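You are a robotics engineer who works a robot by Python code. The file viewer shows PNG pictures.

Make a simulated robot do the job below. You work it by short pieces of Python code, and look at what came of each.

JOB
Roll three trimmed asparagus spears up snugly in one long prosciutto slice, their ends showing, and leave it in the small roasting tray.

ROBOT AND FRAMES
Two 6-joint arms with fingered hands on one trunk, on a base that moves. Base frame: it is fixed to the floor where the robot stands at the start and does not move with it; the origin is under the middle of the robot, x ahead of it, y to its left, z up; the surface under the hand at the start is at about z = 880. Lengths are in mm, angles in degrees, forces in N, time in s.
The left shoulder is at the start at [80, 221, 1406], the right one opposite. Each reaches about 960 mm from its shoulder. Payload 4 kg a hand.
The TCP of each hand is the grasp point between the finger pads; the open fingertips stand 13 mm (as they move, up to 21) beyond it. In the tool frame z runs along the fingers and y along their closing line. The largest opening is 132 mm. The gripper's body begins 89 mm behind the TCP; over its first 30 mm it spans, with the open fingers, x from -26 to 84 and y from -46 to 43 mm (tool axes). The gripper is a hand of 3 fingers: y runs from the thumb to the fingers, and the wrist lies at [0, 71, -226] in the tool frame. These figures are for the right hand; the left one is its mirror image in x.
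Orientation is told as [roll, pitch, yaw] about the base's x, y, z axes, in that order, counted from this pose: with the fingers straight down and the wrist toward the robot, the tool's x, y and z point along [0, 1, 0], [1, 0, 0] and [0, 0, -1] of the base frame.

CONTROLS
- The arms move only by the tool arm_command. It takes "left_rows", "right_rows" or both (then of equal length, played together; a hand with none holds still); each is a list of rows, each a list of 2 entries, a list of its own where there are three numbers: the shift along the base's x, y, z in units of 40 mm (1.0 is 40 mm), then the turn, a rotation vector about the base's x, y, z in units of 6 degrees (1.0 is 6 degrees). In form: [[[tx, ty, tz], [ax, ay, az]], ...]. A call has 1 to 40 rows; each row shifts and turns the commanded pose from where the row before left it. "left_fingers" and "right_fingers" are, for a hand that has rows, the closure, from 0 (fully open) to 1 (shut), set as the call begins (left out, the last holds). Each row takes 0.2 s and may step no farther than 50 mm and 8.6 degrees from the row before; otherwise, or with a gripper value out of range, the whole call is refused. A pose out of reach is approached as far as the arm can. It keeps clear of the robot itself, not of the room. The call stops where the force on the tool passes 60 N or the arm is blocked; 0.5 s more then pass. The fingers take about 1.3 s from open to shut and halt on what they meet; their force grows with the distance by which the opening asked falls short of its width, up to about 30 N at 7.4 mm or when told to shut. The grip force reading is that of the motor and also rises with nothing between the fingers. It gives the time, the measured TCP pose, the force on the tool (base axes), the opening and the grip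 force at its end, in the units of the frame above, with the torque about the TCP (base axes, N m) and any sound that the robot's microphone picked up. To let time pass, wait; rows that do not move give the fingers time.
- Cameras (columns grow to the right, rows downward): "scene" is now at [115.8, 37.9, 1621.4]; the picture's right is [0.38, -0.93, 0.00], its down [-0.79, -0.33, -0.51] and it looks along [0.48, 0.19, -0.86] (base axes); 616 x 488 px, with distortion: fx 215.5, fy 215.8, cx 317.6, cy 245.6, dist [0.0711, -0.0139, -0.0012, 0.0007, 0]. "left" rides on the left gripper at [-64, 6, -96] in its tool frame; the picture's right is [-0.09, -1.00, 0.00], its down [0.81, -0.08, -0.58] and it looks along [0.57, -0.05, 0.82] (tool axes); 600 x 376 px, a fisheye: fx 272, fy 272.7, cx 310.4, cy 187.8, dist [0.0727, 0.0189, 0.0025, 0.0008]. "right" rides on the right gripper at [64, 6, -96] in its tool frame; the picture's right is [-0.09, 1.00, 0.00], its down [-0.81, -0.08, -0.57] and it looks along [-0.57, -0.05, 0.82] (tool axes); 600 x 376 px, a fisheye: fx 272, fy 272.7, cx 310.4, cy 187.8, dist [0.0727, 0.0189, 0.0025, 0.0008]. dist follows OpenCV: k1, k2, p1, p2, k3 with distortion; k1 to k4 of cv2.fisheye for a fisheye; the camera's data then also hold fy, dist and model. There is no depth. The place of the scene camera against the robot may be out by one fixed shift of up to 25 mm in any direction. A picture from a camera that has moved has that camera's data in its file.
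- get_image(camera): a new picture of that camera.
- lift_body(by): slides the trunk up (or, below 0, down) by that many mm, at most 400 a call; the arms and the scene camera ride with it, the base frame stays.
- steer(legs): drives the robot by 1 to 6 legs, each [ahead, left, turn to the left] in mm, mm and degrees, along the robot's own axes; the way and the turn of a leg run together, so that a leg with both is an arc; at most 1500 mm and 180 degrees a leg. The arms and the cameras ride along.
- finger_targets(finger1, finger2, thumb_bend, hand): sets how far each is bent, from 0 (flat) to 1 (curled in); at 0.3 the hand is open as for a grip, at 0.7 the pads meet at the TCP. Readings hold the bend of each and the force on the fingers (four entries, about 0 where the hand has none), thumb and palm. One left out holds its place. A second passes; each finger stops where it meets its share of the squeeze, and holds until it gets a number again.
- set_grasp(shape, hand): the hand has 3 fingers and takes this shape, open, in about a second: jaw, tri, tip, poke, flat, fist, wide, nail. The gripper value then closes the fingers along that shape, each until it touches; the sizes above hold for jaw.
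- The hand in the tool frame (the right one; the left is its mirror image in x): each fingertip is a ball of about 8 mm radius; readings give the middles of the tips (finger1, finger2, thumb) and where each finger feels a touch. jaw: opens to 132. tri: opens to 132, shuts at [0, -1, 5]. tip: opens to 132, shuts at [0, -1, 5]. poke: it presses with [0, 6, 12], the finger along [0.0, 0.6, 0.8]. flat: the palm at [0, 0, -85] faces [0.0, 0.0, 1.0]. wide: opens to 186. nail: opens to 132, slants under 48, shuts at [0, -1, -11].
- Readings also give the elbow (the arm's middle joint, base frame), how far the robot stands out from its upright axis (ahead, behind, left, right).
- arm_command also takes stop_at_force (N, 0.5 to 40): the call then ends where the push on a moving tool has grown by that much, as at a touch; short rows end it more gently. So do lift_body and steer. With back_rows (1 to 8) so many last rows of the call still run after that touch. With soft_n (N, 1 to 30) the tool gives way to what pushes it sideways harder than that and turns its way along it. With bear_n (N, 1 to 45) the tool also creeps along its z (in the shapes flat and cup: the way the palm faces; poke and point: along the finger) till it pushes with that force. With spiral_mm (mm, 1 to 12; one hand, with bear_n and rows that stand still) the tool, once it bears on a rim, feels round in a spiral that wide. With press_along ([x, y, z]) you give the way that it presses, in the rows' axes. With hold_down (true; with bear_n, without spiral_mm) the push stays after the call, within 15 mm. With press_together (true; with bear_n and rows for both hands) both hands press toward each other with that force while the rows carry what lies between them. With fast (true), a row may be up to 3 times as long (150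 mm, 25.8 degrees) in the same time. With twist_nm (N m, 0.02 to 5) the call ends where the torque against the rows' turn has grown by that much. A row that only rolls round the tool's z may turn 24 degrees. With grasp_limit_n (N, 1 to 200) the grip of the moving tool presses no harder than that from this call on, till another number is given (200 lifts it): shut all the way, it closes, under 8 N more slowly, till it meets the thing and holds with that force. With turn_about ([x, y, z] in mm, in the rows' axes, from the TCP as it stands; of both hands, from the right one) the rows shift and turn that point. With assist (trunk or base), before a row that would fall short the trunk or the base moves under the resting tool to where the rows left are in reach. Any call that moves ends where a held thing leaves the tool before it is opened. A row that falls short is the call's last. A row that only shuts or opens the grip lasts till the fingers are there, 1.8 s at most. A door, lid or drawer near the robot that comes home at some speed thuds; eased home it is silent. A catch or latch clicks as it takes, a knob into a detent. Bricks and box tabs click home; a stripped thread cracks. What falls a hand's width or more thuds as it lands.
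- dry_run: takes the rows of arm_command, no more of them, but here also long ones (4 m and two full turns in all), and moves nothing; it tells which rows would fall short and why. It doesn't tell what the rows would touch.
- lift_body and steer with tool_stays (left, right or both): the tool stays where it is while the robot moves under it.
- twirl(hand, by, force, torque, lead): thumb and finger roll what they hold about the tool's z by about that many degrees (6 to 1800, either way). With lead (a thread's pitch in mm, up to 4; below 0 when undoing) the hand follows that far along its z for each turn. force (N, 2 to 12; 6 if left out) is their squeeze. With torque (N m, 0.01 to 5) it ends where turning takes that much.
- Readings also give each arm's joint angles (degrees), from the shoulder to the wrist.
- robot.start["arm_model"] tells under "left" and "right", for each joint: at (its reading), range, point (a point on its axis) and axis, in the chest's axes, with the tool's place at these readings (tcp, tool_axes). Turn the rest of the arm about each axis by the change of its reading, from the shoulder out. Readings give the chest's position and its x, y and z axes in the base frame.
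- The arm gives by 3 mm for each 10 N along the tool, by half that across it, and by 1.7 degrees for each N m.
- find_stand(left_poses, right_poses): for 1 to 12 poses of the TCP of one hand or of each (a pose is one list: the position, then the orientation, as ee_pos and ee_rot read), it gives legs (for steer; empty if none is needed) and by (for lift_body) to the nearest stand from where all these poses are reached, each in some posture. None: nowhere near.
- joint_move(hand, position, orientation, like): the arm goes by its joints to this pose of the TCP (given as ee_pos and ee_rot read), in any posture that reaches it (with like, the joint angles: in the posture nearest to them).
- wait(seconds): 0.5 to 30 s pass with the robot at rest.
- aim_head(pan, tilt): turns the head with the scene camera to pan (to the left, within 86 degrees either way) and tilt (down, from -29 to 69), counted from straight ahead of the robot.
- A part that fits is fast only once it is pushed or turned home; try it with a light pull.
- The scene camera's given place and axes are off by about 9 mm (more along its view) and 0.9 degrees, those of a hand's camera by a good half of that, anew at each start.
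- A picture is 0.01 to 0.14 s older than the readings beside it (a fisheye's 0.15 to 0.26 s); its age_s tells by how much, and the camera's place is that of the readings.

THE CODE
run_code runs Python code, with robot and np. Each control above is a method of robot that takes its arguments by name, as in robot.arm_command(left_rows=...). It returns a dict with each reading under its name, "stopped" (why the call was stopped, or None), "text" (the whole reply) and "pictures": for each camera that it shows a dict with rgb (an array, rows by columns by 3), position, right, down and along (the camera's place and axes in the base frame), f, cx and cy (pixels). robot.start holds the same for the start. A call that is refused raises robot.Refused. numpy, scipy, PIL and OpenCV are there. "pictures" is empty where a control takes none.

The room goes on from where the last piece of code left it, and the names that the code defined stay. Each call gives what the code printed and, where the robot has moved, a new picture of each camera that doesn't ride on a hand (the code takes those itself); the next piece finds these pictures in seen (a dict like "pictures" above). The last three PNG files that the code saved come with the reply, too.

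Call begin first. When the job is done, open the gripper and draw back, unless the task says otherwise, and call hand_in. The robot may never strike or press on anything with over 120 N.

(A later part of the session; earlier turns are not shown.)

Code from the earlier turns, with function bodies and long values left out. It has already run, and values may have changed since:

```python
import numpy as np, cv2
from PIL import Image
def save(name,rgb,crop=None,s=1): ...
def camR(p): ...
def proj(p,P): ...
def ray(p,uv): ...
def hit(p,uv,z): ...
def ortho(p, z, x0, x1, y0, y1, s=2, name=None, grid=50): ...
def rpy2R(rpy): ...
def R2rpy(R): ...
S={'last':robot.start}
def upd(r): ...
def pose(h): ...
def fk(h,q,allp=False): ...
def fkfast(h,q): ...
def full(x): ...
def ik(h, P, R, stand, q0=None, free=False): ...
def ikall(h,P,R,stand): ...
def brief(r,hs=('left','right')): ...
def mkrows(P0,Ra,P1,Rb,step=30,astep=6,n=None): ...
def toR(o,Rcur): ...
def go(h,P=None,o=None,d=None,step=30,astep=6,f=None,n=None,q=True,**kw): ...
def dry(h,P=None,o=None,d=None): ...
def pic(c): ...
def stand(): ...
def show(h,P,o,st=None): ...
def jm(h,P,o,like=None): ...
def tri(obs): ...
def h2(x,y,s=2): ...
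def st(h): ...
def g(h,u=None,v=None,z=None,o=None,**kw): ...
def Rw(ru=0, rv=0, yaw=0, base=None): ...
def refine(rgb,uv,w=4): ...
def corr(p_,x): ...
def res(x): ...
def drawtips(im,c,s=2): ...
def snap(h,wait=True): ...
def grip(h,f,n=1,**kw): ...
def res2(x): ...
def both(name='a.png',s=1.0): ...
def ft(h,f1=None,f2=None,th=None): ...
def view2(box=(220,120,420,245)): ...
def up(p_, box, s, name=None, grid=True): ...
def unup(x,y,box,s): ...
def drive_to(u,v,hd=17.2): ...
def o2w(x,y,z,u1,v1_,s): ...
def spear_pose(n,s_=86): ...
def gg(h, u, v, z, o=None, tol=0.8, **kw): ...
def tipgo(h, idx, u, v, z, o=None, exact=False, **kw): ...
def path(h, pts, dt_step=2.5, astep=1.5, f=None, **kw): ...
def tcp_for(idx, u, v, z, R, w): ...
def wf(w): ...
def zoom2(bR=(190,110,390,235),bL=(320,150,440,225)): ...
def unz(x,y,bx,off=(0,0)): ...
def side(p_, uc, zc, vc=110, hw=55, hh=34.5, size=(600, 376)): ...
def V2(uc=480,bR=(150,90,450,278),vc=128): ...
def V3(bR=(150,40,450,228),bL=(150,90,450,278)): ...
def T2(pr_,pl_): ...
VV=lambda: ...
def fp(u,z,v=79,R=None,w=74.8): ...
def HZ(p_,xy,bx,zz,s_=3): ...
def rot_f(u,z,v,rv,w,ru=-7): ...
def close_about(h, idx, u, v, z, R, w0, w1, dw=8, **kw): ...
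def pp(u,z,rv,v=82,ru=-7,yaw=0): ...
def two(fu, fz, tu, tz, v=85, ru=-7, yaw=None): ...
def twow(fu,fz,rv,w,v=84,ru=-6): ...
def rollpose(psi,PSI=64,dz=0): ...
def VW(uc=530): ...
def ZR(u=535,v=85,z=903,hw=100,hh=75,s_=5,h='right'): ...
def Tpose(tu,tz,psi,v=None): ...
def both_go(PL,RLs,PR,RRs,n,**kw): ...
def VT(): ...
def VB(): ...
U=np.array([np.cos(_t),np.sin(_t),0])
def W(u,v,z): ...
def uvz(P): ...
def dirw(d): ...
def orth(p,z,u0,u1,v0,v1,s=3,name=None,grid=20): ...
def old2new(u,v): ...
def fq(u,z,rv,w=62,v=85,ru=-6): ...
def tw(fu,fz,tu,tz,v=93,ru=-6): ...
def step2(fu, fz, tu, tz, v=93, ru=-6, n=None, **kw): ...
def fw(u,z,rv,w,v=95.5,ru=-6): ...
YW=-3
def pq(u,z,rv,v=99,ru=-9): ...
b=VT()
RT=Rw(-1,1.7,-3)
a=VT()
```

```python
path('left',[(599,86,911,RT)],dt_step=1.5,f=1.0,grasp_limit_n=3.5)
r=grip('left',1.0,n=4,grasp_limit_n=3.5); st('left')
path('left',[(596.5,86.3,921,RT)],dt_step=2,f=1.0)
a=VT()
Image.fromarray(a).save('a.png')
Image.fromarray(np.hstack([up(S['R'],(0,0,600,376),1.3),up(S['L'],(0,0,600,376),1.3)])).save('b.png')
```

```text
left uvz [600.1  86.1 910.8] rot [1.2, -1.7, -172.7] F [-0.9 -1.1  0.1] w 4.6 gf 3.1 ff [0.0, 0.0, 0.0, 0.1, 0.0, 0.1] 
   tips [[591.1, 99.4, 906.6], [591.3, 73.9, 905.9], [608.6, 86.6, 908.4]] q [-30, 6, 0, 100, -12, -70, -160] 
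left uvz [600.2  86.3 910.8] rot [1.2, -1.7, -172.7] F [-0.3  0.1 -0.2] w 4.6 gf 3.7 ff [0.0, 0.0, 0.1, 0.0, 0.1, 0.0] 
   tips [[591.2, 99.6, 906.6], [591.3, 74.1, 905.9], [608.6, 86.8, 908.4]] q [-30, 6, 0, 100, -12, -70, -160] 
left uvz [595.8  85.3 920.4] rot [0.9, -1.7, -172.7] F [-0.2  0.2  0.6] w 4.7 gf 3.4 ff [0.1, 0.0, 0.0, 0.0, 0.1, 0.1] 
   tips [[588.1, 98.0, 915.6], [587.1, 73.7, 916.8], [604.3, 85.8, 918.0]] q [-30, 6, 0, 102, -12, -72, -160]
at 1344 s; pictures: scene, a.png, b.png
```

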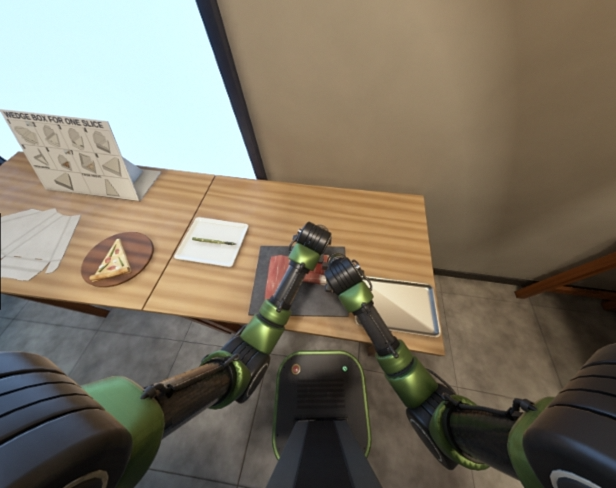

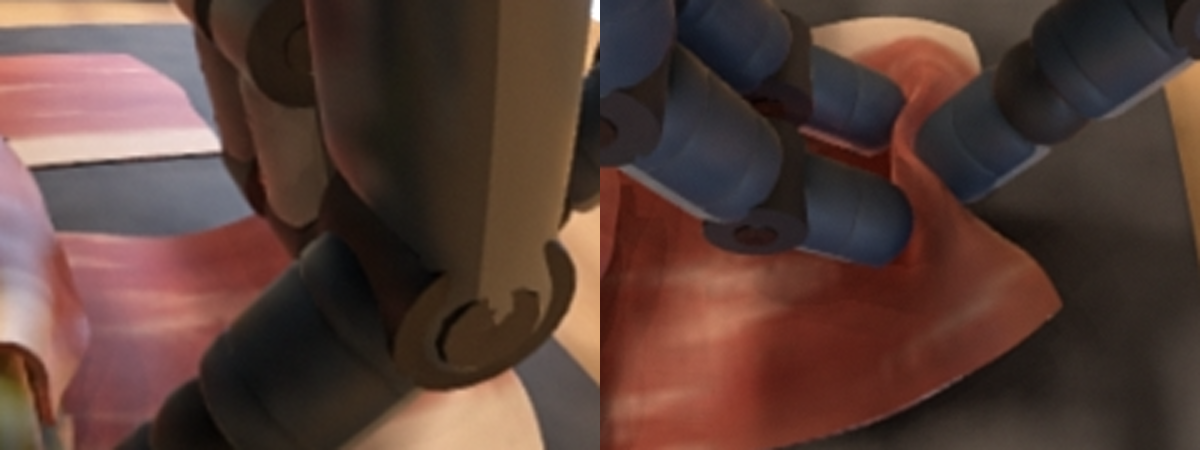

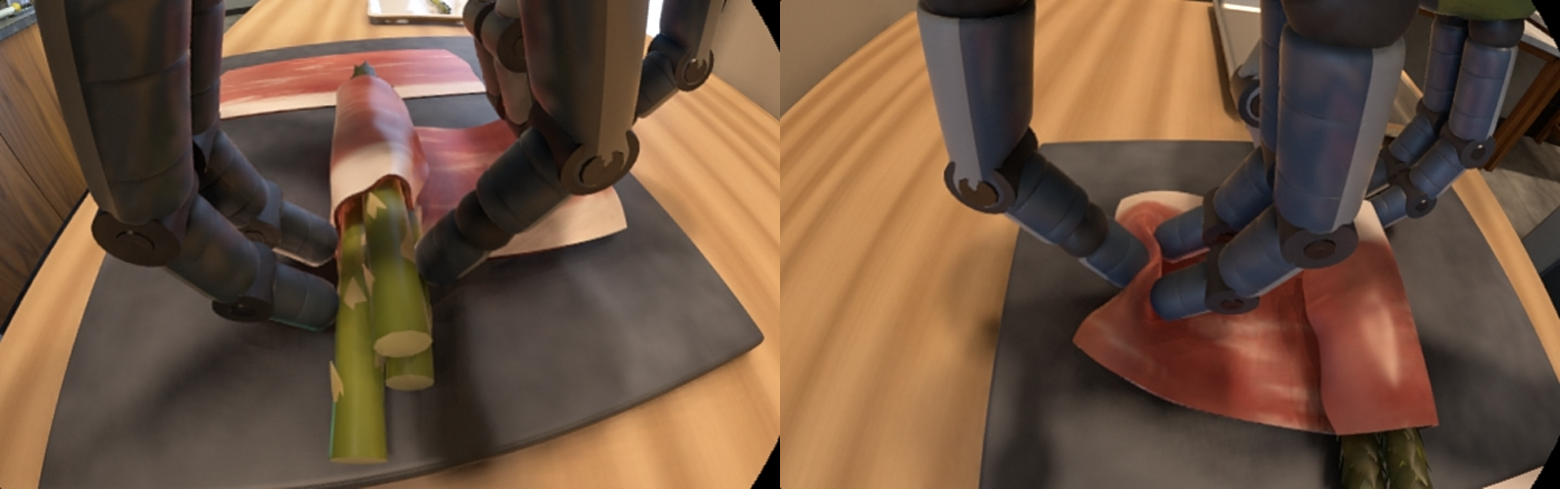

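```python
def inv(th,L=79,Fc=(521.6,899.7),Tc=(514.5,912),r=9.3):
    t=np.radians(th)
    if th<=120:
        P=np.array(Fc)+r*np.array([np.sin(t),-np.cos(t)]); l=L-r*t
    else:
        P=np.array(Tc)+r*np.array([np.sin(t),-np.cos(t)]); l=L-r*t-14.2
    return P+l*np.array([np.cos(t),np.sin(t)])
def ip(th,L=79,ru=-2,rv=None,dv=0):
    u,z=inv(th,L)
    if rv is None: rv=2 if th<=80 else 2-(th-80)*0.35
    return pp(u,z,rv,90.8-0.052*(u-515)+dv,ru,YW)
for th in [30,45,60,75,90,105,120,135,150,180]:
    for ru in (-2,-5):
        p=ip(th,ru=ru)
        print(th,ru,np.round(p[:3],1),end=' '); dry('left',W(*p[:3]),p[3])
```

```text
30 -2 [590.6  87.  933.2] every row is in reach
left fingertips at the last pose, as now bent (base frame): [[529.0, 270.0, 929.0], [533.0, 246.0, 930.0], [548.0, 261.0, 930.0]]
30 -5 [590.6  87.3 933.2] every row is in reach
left fingertips at the last pose, as now bent (base frame): [[529.0, 270.0, 929.0], [533.0, 247.0, 931.0], [548.0, 261.0, 930.0]]
45 -2 [579.   87.6 948.3] every row is in reach
left fingertips at the last pose, as now bent (base frame): [[517.0, 269.0, 945.0], [522.0, 245.0, 945.0], [537.0, 259.0, 945.0]]
45 -5 [579.   87.9 948.3] every row is in reach
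left fingertips at the last pose, as now bent (base frame): [[517.0, 269.0, 944.0], [522.0, 245.0, 946.0], [537.0, 259.0, 945.0]]
60 -2 [564.4  88.4 959.5] every row is in reach
left fingertips at the last pose, as now bent (base frame): [[503.0, 267.0, 956.0], [507.0, 243.0, 957.0], [522.0, 257.0, 957.0]]
60 -5 [564.5  88.6 959.5] every row is in reach
left fingertips at the last pose, as now bent (base frame): [[503.0, 267.0, 955.0], [507.0, 243.0, 957.0], [522.0, 257.0, 957.0]]
75 -2 [548.   89.2 966.3] every row is in reach
left fingertips at the last pose, as now bent (base frame): [[487.0, 265.0, 963.0], [491.0, 241.0, 963.0], [506.0, 255.0, 963.0]]
75 -5 [548.1  89.5 966.3] every row is in reach
left fingertips at the last pose, as now bent (base frame): [[487.0, 265.0, 962.0], [491.0, 241.0, 964.0], [506.0, 255.0, 964.0]]
90 -2 [530.8  90.1 968.6] every row is in reach
left fingertips at the last pose, as now bent (base frame): [[470.0, 262.0, 964.0], [474.0, 239.0, 965.0], [489.0, 253.0, 966.0]]
90 -5 [530.8  90.4 968.6] every row is in reach
left fingertips at the last pose, as now bent (base frame): [[470.0, 262.0, 964.0], [474.0, 239.0, 966.0], [489.0, 253.0, 966.0]]
105 -2 [514.   91.  966.4] every row is in reach
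left fingertips at the last pose, as now bent (base frame): [[454.0, 260.0, 961.0], [458.0, 237.0, 962.0], [473.0, 251.0, 965.0]]
105 -5 [514.   91.2 966.4] every row is in reach
left fingertips at the last pose, as now bent (base frame): [[454.0, 260.0, 961.0], [458.0, 236.0, 963.0], [473.0, 251.0, 965.0]]
120 -2 [499.   91.8 960.3] every row is in reach
left fingertips at the last pose, as now bent (base frame): [[439.0, 258.0, 954.0], [443.0, 235.0, 956.0], [458.0, 249.0, 960.0]]
120 -5 [499.   92.  960.3] every row is in reach
left fingertips at the last pose, as now bent (base frame): [[439.0, 258.0, 954.0], [443.0, 235.0, 956.0], [458.0, 249.0, 960.0]]
135 -2 [489.4  92.3 953.2] every row is in reach
left fingertips at the last pose, as now bent (base frame): [[430.0, 257.0, 947.0], [434.0, 234.0, 948.0], [449.0, 248.0, 953.0]]
135 -5 [489.4  92.5 953.2] every row is in reach
left fingertips at the last pose, as now bent (base frame): [[431.0, 257.0, 946.0], [434.0, 234.0, 948.0], [449.0, 248.0, 953.0]]
150 -2 [482.4  92.7 944.4] every row is in reach
left fingertips at the last pose, as now bent (base frame): [[424.0, 256.0, 937.0], [428.0, 233.0, 938.0], [441.0, 247.0, 945.0]]
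150 -5 [482.4  92.9 944.4] every row is in reach
left fingertips at the last pose, as now bent (base frame): [[424.0, 256.0, 937.0], [427.0, 232.0, 939.0], [441.0, 246.0, 945.0]]
180 -2 [476.5  93.  925.1] every row is in reach
left fingertips at the last pose, as now bent (base frame): [[420.0, 256.0, 917.0], [423.0, 232.0, 918.0], [435.0, 246.0, 928.0]]
180 -5 [476.5  93.2 925.1] every row is in reach
left fingertips at the last pose, as now bent (base frame): [[420.0, 256.0, 916.0], [423.0, 232.0, 918.0], [435.0, 246.0, 928.0]]
at 1349 s; pictures: scene
```

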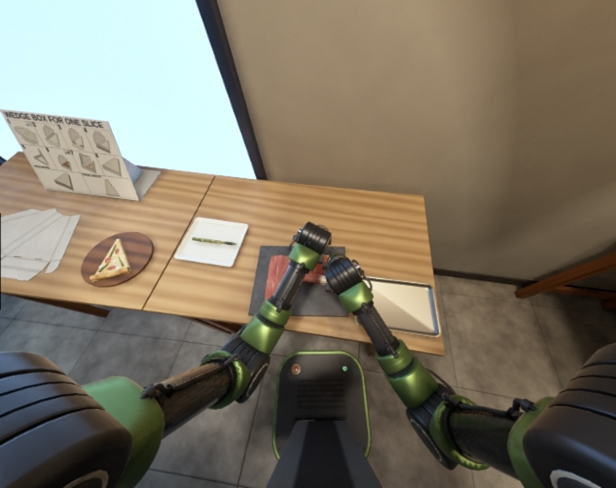

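```python
path('left',[ip(th,L=77,ru=-3) for th in (30,40,50)],dt_step=2.5,f=1.0)
def VW(name='b.png',s=1.3):
    a=snap('right'); b=snap('left',False); S['R'],S['L']=a,b
    Image.fromarray(np.hstack([up(a,(0,0,600,376),s),up(b,(0,0,600,376),s)])).save(name)
VW(); st('right')
Image.fromarray(up(S['R'],(200,0,480,220),3.5)).save('a.png')
```

```text
left uvz [573.5  89.1 951.7] rot [3.0, -1.8, -172.6] F [ 0.3 -1.  -0.6] w 4.7 gf 3.1 ff [0.0, 0.0, 0.0, 0.0, 0.1, 0.0] 
   tips [[565.7, 101.6, 946.4], [566.6, 77.6, 948.2], [582.0, 89.6, 949.3]] q [-30, 4, 0, 110, -10, -77, -160] 
right uvz [508.6  34.5 910.8] rot [-6.3, -0.3, -168.8] F [ 0.1 -0.1  2.5] w 23.4 gf 4.0 ff [2.0, 0.0, 0.0, 0.0, 5.1, 0.1] 
   tips [[489.6, 22.3, 904.9], [491.2, 46.4, 907.9], [530.6, 35.1, 907.3]] q [-32, -11, 0, 118, -20, -73, -139]
at 1356 s; pictures: scene, b.png, a.png
```

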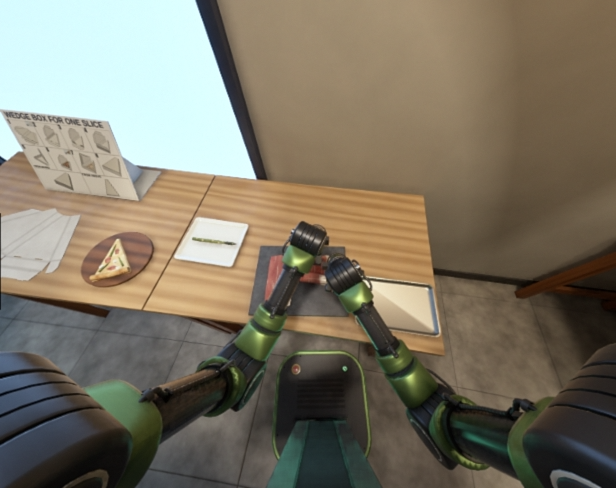

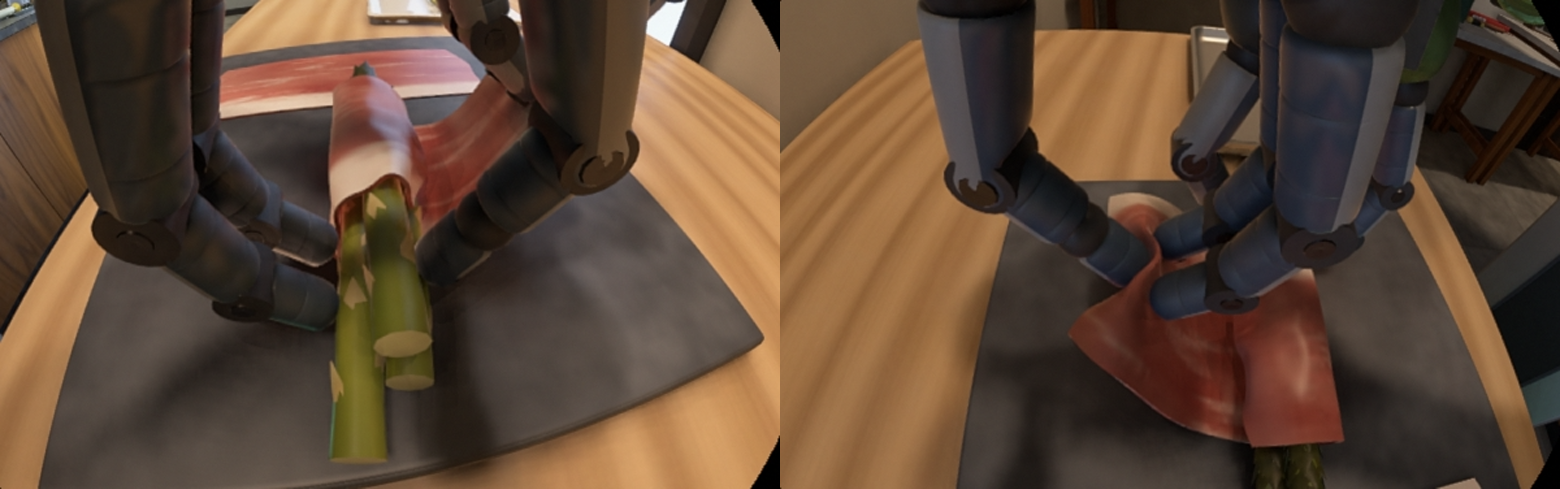

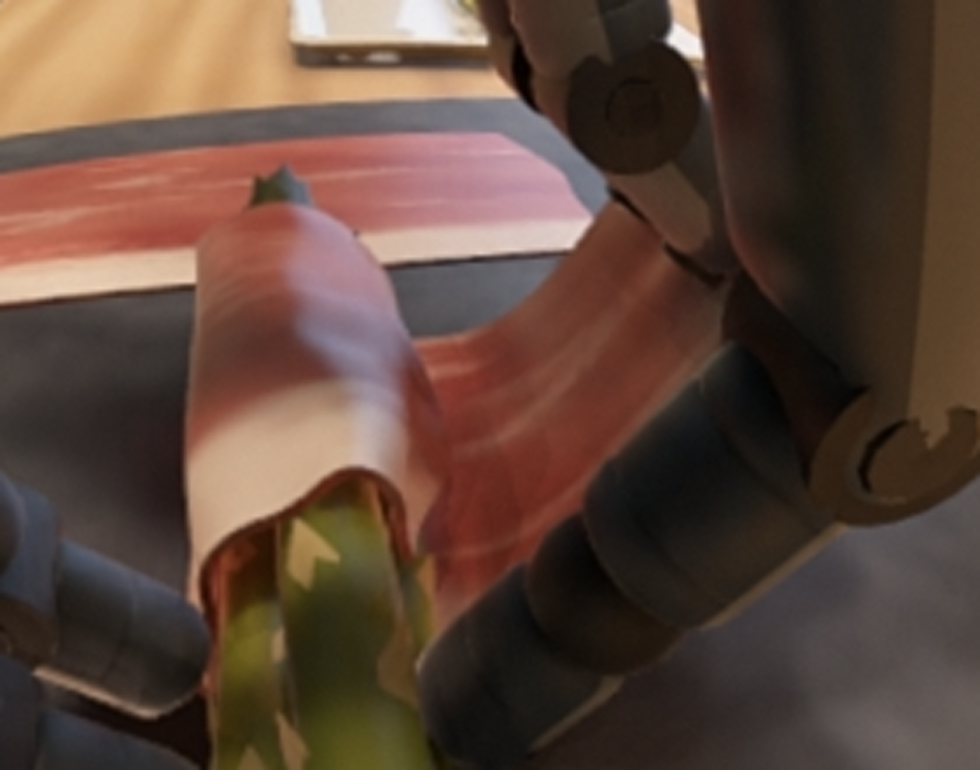

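```python
path('left',[ip(th,L=78,ru=-3) for th in (58,65,72)],dt_step=2.5,f=1.0)
VW(); st('right')
Image.fromarray(up(S['R'],(200,0,480,220),3.5)).save('a.png')
```

```text
left uvz [552.8  88.7 963.1] rot [3.0, -2.3, -172.6] F [-0.4  0.5 -0.1] w 4.7 gf 3.5 ff [0.0, 0.1, 0.0, 0.0, 0.1, 0.0] 
   tips [[545.0, 101.2, 957.9], [545.8, 77.2, 959.7], [561.3, 89.1, 960.6]] q [-31, 2, 0, 115, -11, -80, -160] 
right uvz [508.6  34.5 910.9] rot [-6.3, -0.3, -168.8] F [1.  0.1 2.6] w 23.4 gf 4.1 ff [2.2, 0.1, 0.1, 0.0, 5.0, 0.0] 
   tips [[489.6, 22.3, 905.0], [491.2, 46.4, 908.0], [530.6, 35.1, 907.4]] q [-32, -11, 0, 118, -20, -73, -139]
at 1362 s; pictures: scene, b.png, a.png
```

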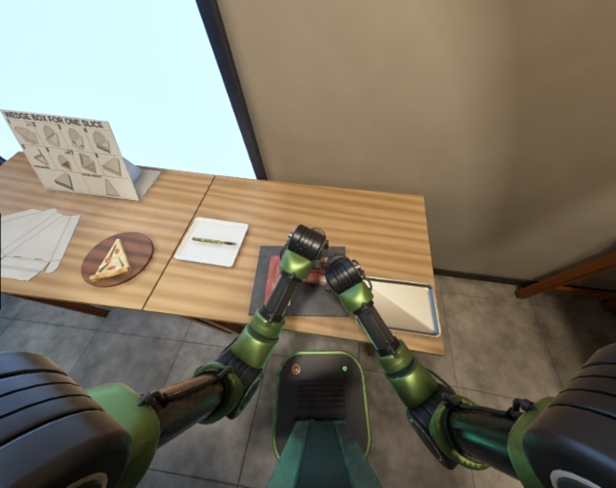

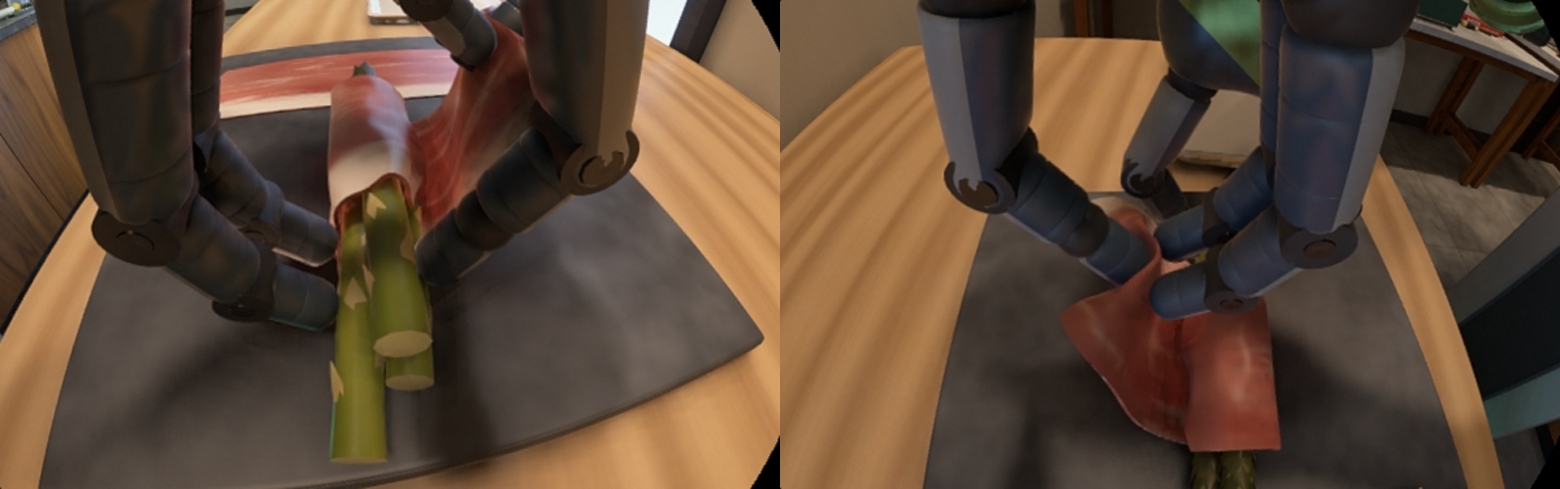

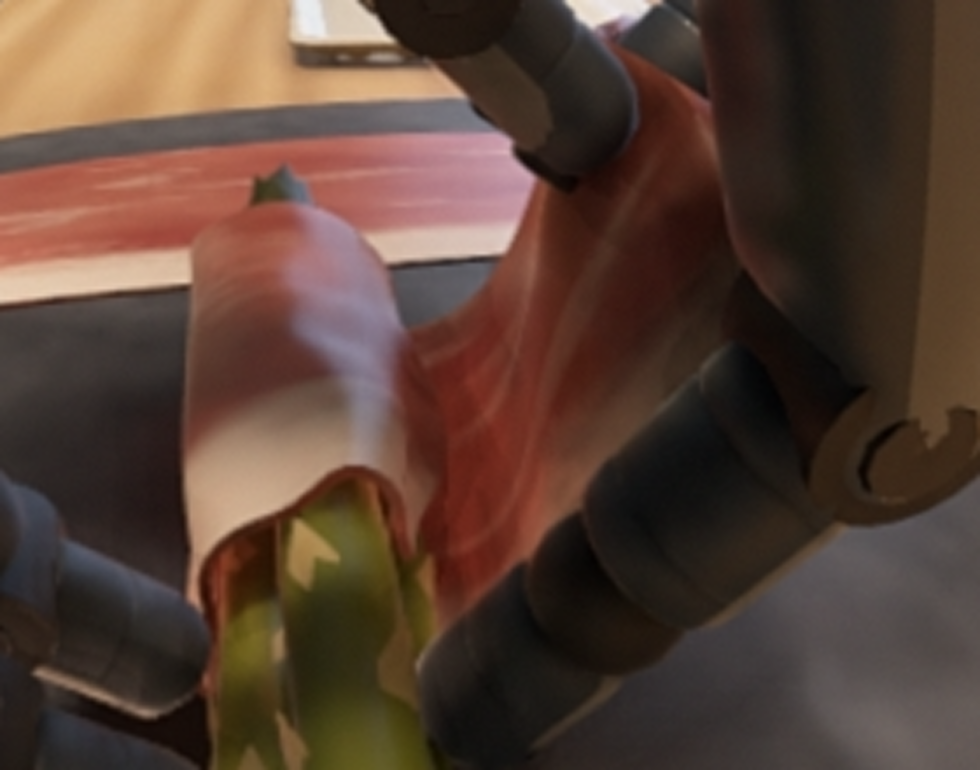

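```python
a0=up(S['L'],(190,120,400,376),3)
path('left',[ip(th,L=78,ru=-3) for th in (80,88)],dt_step=2.5,f=1.0)
VW(); st('right')
Image.fromarray(up(S['R'],(200,0,480,220),3.5)).save('a.png')
Image.fromarray(np.hstack([a0,up(S['L'],(190,120,400,376),3)])).save('c.png')
```

```text
left uvz [531.2  91.3 968. ] rot [3.0, 0.9, -172.3] F [ 0.4 -0.7  0.2] w 4.7 gf 3.2 ff [0.1, 0.1, 0.0, 0.0, 0.0, 0.0] 
   tips [[523.6, 103.7, 962.3], [524.5, 79.7, 964.2], [539.8, 91.7, 966.0]] q [-33, -3, 0, 120, -13, -78, -158] 
right uvz [508.6  34.5 910.9] rot [-6.3, -0.2, -168.8] F [ 0.7 -1.1  2.8] w 23.4 gf 3.6 ff [2.1, 0.1, 0.0, 0.0, 5.2, 0.0] 
   tips [[489.6, 22.4, 904.9], [491.2, 46.5, 908.0], [530.6, 35.2, 907.4]] q [-32, -11, 0, 118, -20, -72, -139]
at 1369 s; pictures: scene, b.png, a.png, c.png
```

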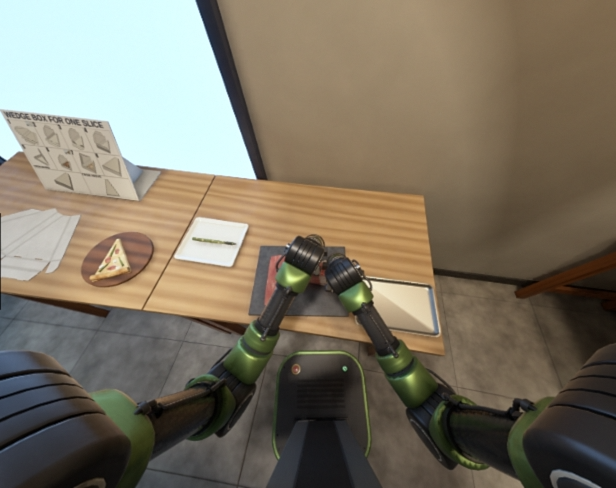

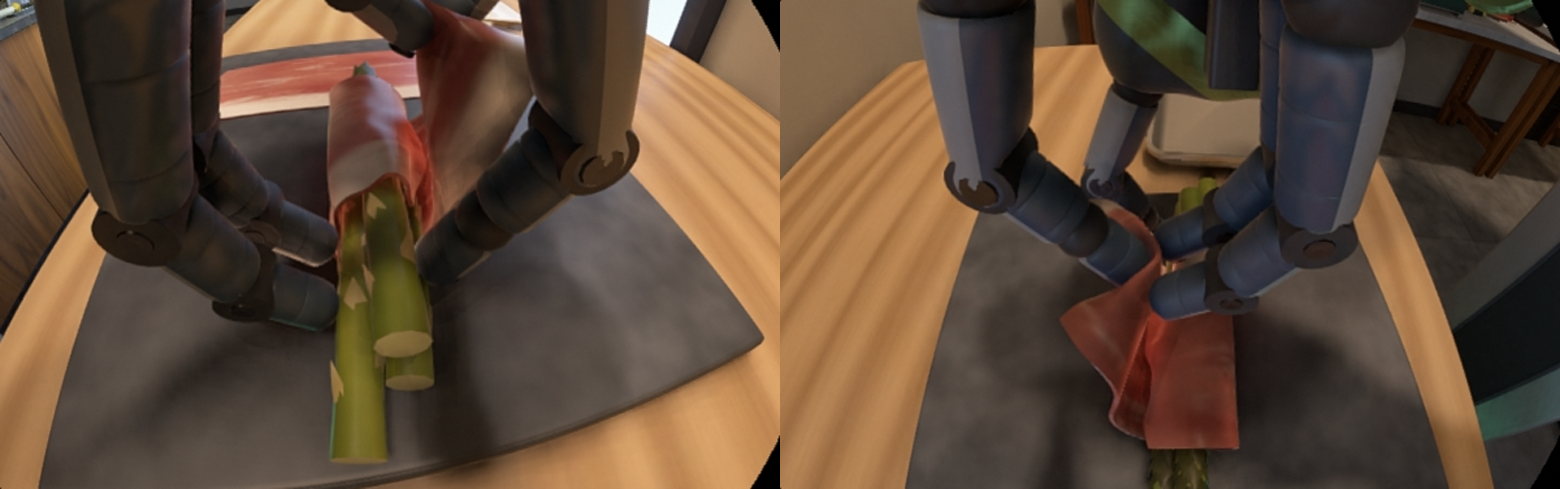

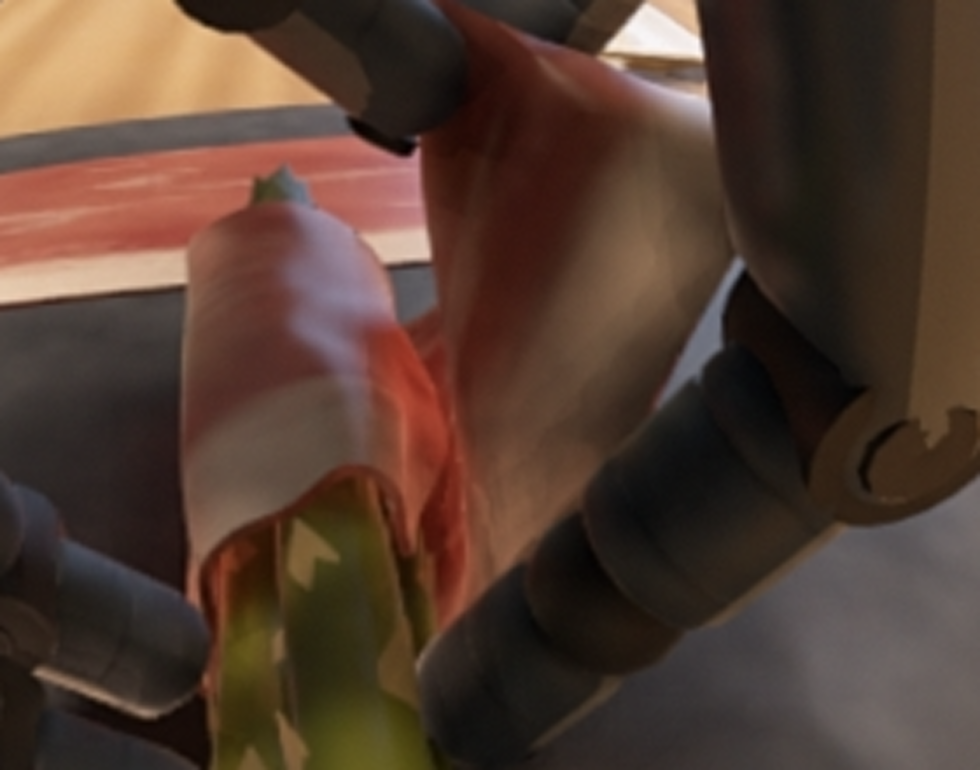

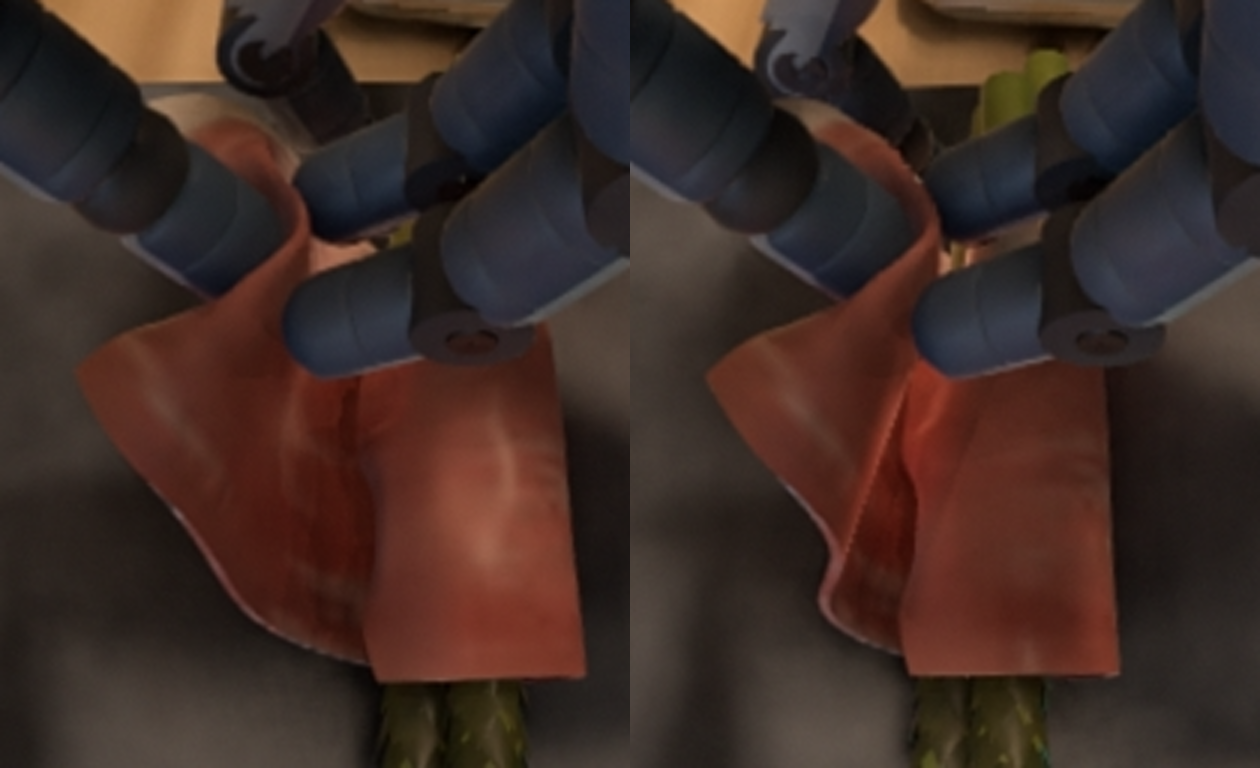

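```python
a0=up(S['L'],(190,120,400,376),3)
path('left',[ip(th,L=79,ru=-3) for th in (97,106,115)],dt_step=2.5,f=1.0)
VW(); st('right')
Image.fromarray(up(S['R'],(200,0,480,220),3.5)).save('a.png')
Image.fromarray(np.hstack([a0,up(S['L'],(190,120,400,376),3)])).save('c.png')
```

```text
left uvz [503.4  91.  962.7] rot [3.1, 9.9, -172.5] F [-0.6 -0.9  0.1] w 4.7 gf 2.6 ff [0.0, 0.0, 0.0, 0.0, 0.0, 0.0] 
   tips [[496.9, 103.8, 956.9], [497.3, 79.4, 958.0], [512.2, 91.5, 962.0]] q [-38, -12, 0, 126, -20, -68, -152] 
right uvz [508.6  34.5 910.9] rot [-6.3, -0.2, -168.8] F [ 0.5 -0.3  3.3] w 23.5 gf 4.5 ff [2.2, 0.1, 0.0, 0.0, 5.2, 0.0] 
   tips [[489.6, 22.4, 904.9], [491.2, 46.5, 908.0], [529.2, 34.4, 907.0]] q [-32, -11, 0, 118, -20, -72, -139]
at 1375 s; pictures: scene, b.png, a.png, c.png
```

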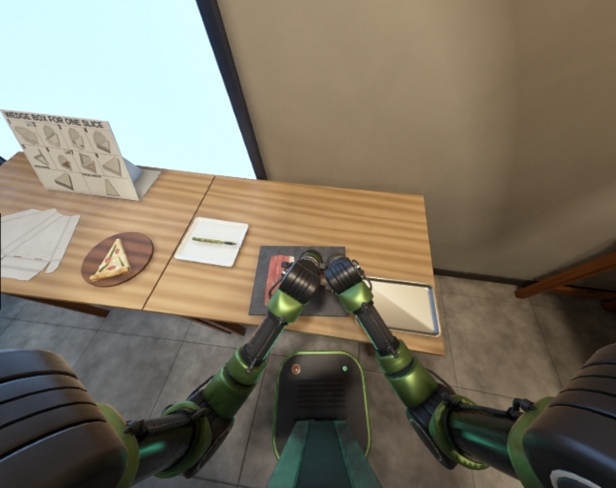

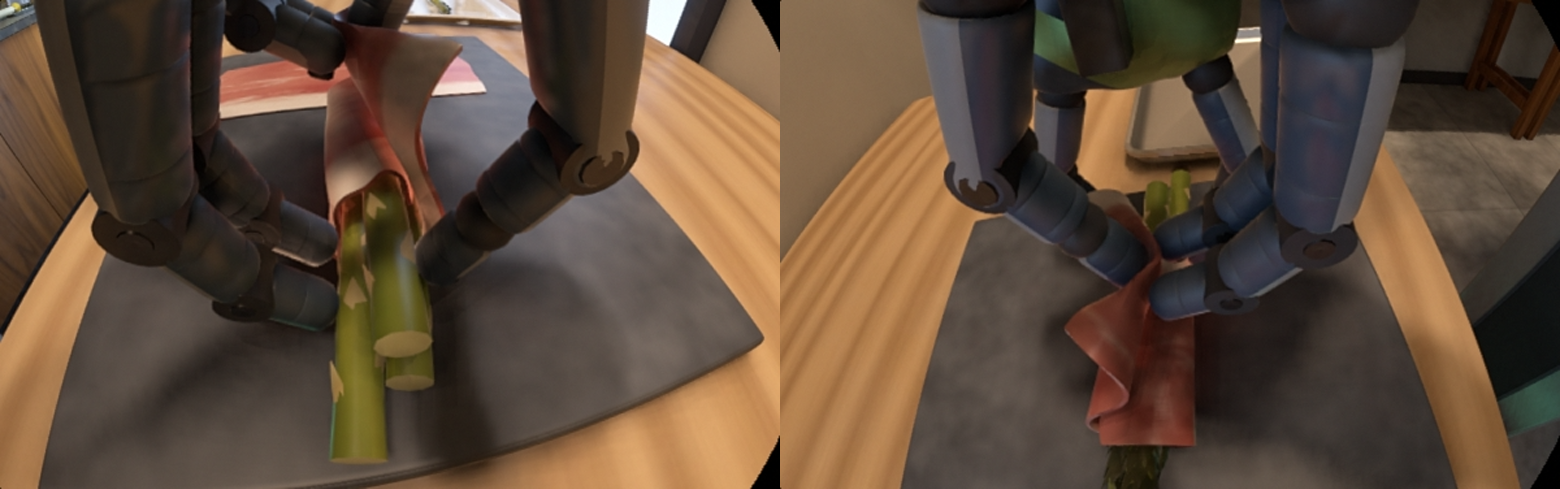

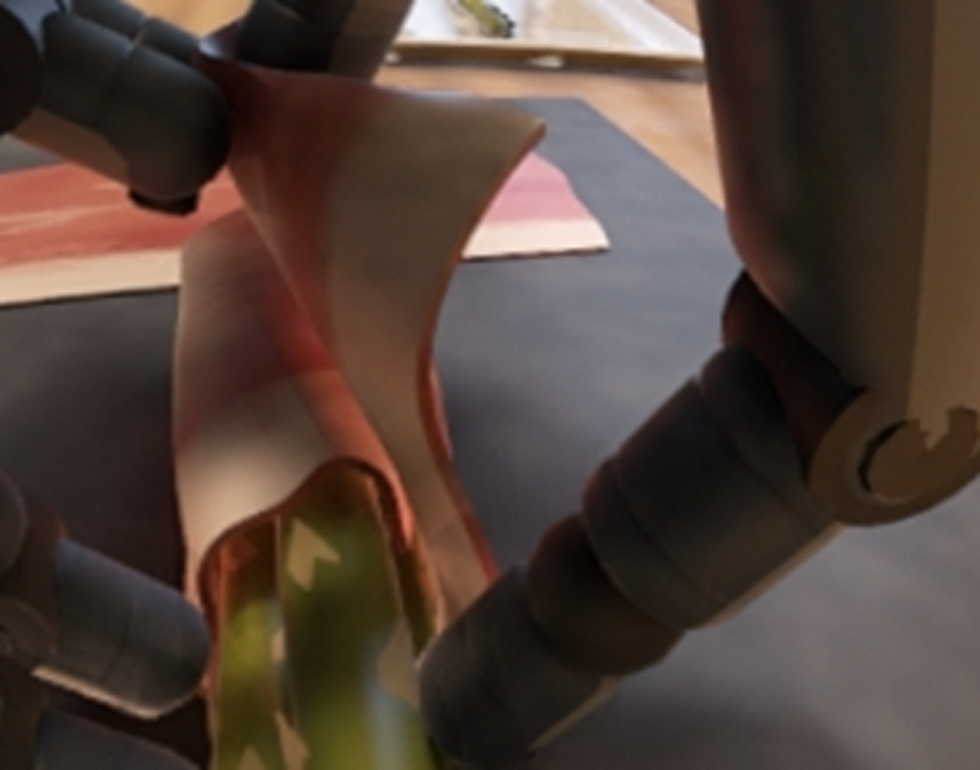

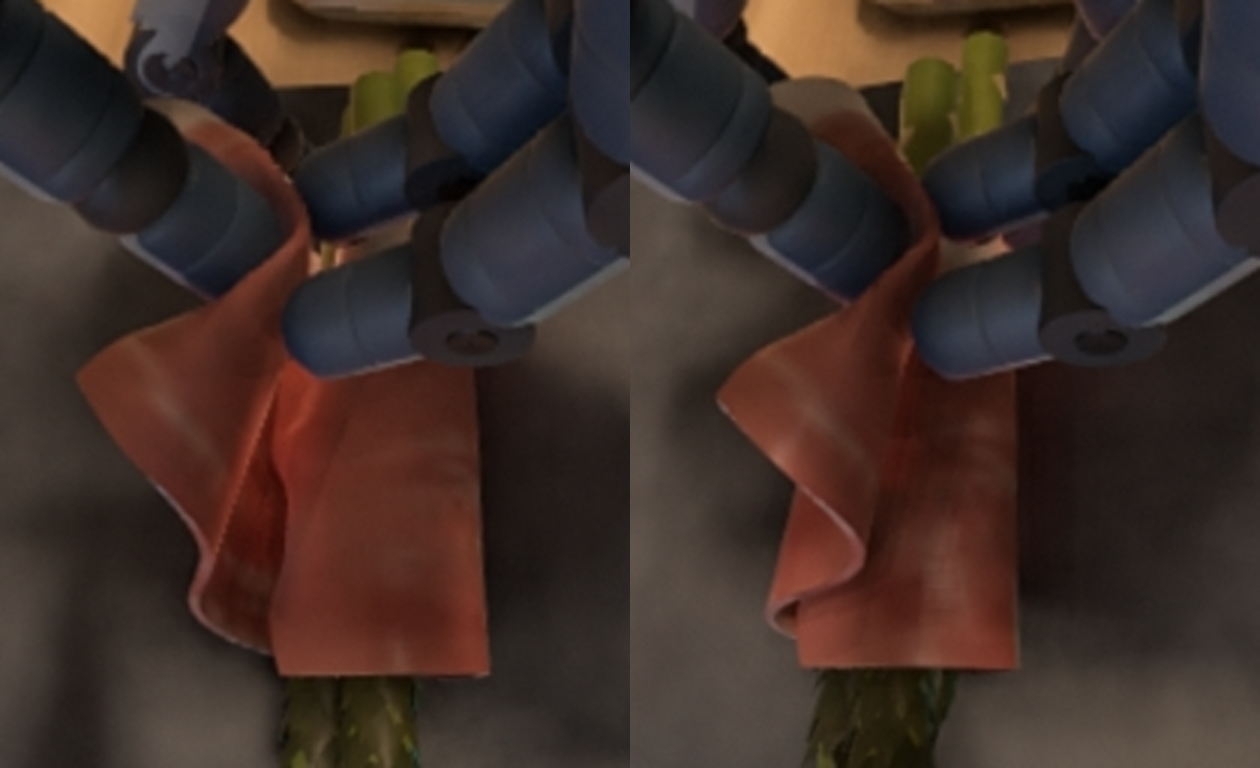

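```python
a0=up(S['L'],(190,120,400,376),3)
path('left',[ip(th,L=78,ru=-3,rv=-10-(th-115)*0.2) for th in (125,135,145)],dt_step=2.0,f=1.0)
VW(); st('right')
Image.fromarray(up(S['R'],(170,0,450,220),3.5)).save('a.png')
Image.fromarray(np.hstack([a0,up(S['L'],(190,120,400,376),3)])).save('c.png')
```

```text
left uvz [486.   93.6 947.4] rot [2.9, 16.2, -172.4] F [-0.1 -0.1  0. ] w 4.7 gf 3.8 ff [0.0, 0.1, 0.1, 0.1, 0.0, 0.1] 
   tips [[480.1, 106.3, 940.9], [480.5, 81.9, 942.1], [494.8, 94.0, 947.7]] q [-42, -19, 0, 126, -29, -58, -143] 
right uvz [508.5  34.7 910.9] rot [-6.3, -0.2, -168.8] F [ 0.6 -0.9  2.7] w 23.5 gf 4.2 ff [2.0, 0.0, 0.0, 0.0, 5.2, 0.0] 
   tips [[489.5, 22.5, 904.9], [491.2, 46.7, 908.0], [529.1, 34.5, 907.0]] q [-32, -11, 0, 118, -20, -72, -139]
at 1380 s; pictures: scene, b.png, a.png, c.png
```

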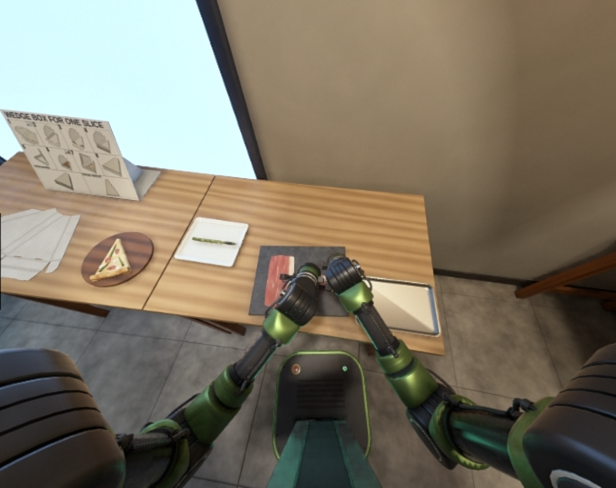

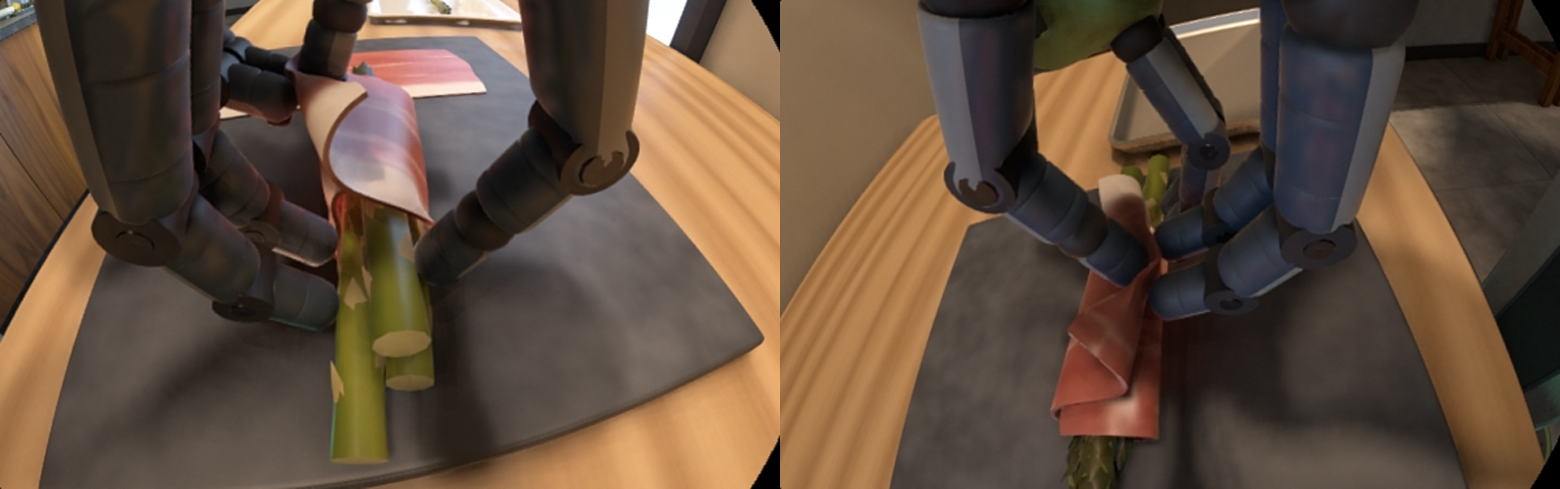

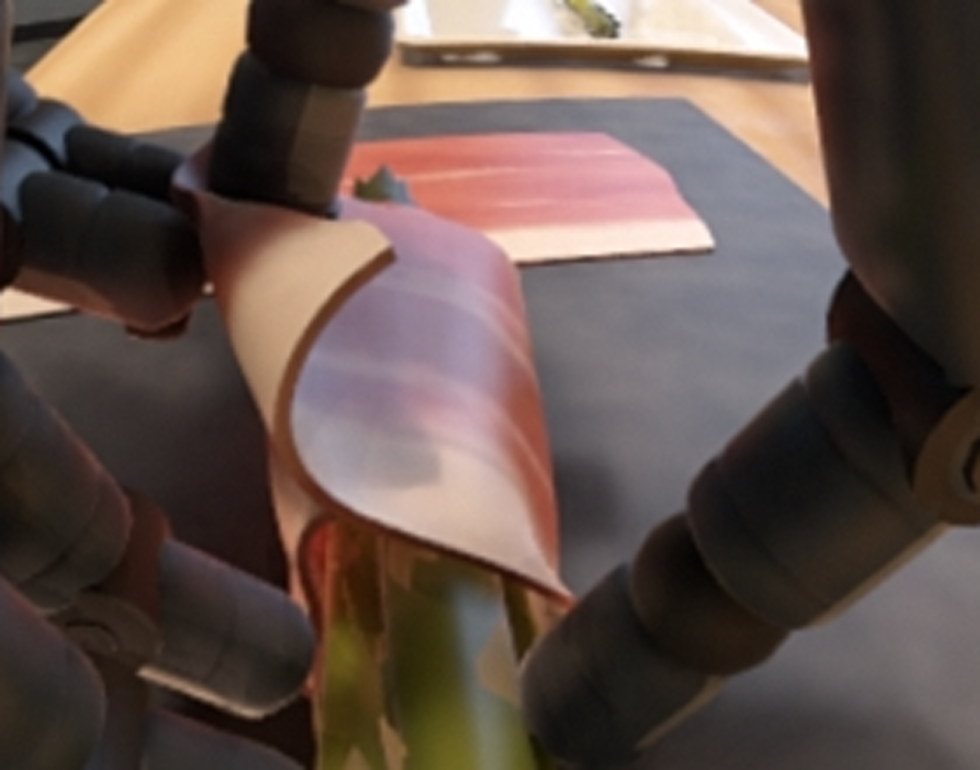

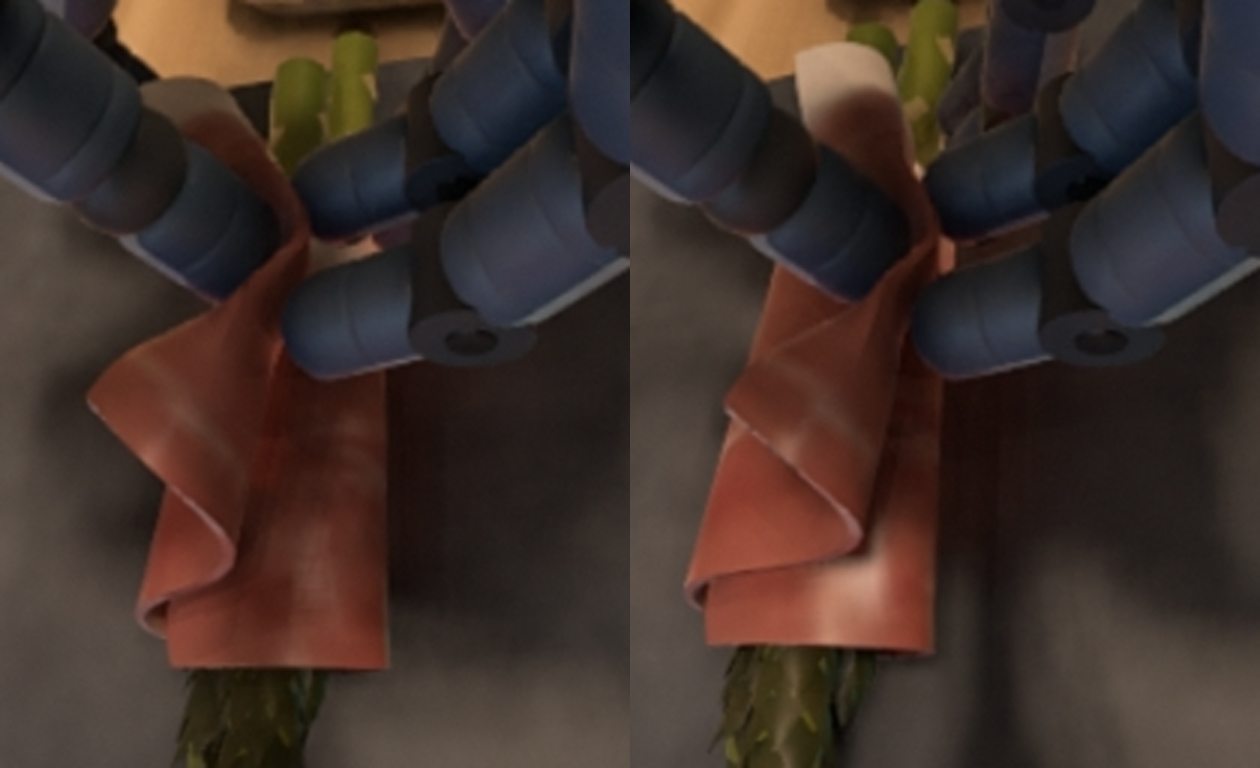

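```python
a0=up(S['L'],(190,120,400,376),3)
path('left',[ip(th,L=79,ru=-3,rv=-10-(th-115)*0.2,dv=1) for th in (155,165,175)],dt_step=2.0,f=1.0)
VW(); st('right')
Image.fromarray(up(S['R'],(150,0,430,220),3.5)).save('a.png')
Image.fromarray(np.hstack([a0,up(S['L'],(190,120,400,376),3)])).save('c.png')
```

```text
left uvz [478.7  92.8 930.4] rot [3.0, 22.1, -172.9] F [0.2 0.1 0.4] w 4.7 gf 3.3 ff [0.0, 0.1, 0.0, 0.0, 0.0, 0.0] 
   tips [[473.6, 105.5, 923.2], [473.7, 81.1, 924.7], [487.4, 93.1, 931.6]] q [-46, -24, 0, 124, -39, -50, -132] 
right uvz [508.4  34.6 910.9] rot [-6.3, -0.2, -168.8] F [ 0.7 -0.4  2.6] w 23.5 gf 3.8 ff [1.9, 0.0, 0.0, 0.1, 5.0, 0.0] 
   tips [[489.4, 22.4, 904.9], [491.0, 46.6, 908.0], [529.0, 34.5, 907.0]] q [-32, -11, 0, 118, -20, -72, -139]
at 1387 s; pictures: scene, b.png, a.png, c.png
```

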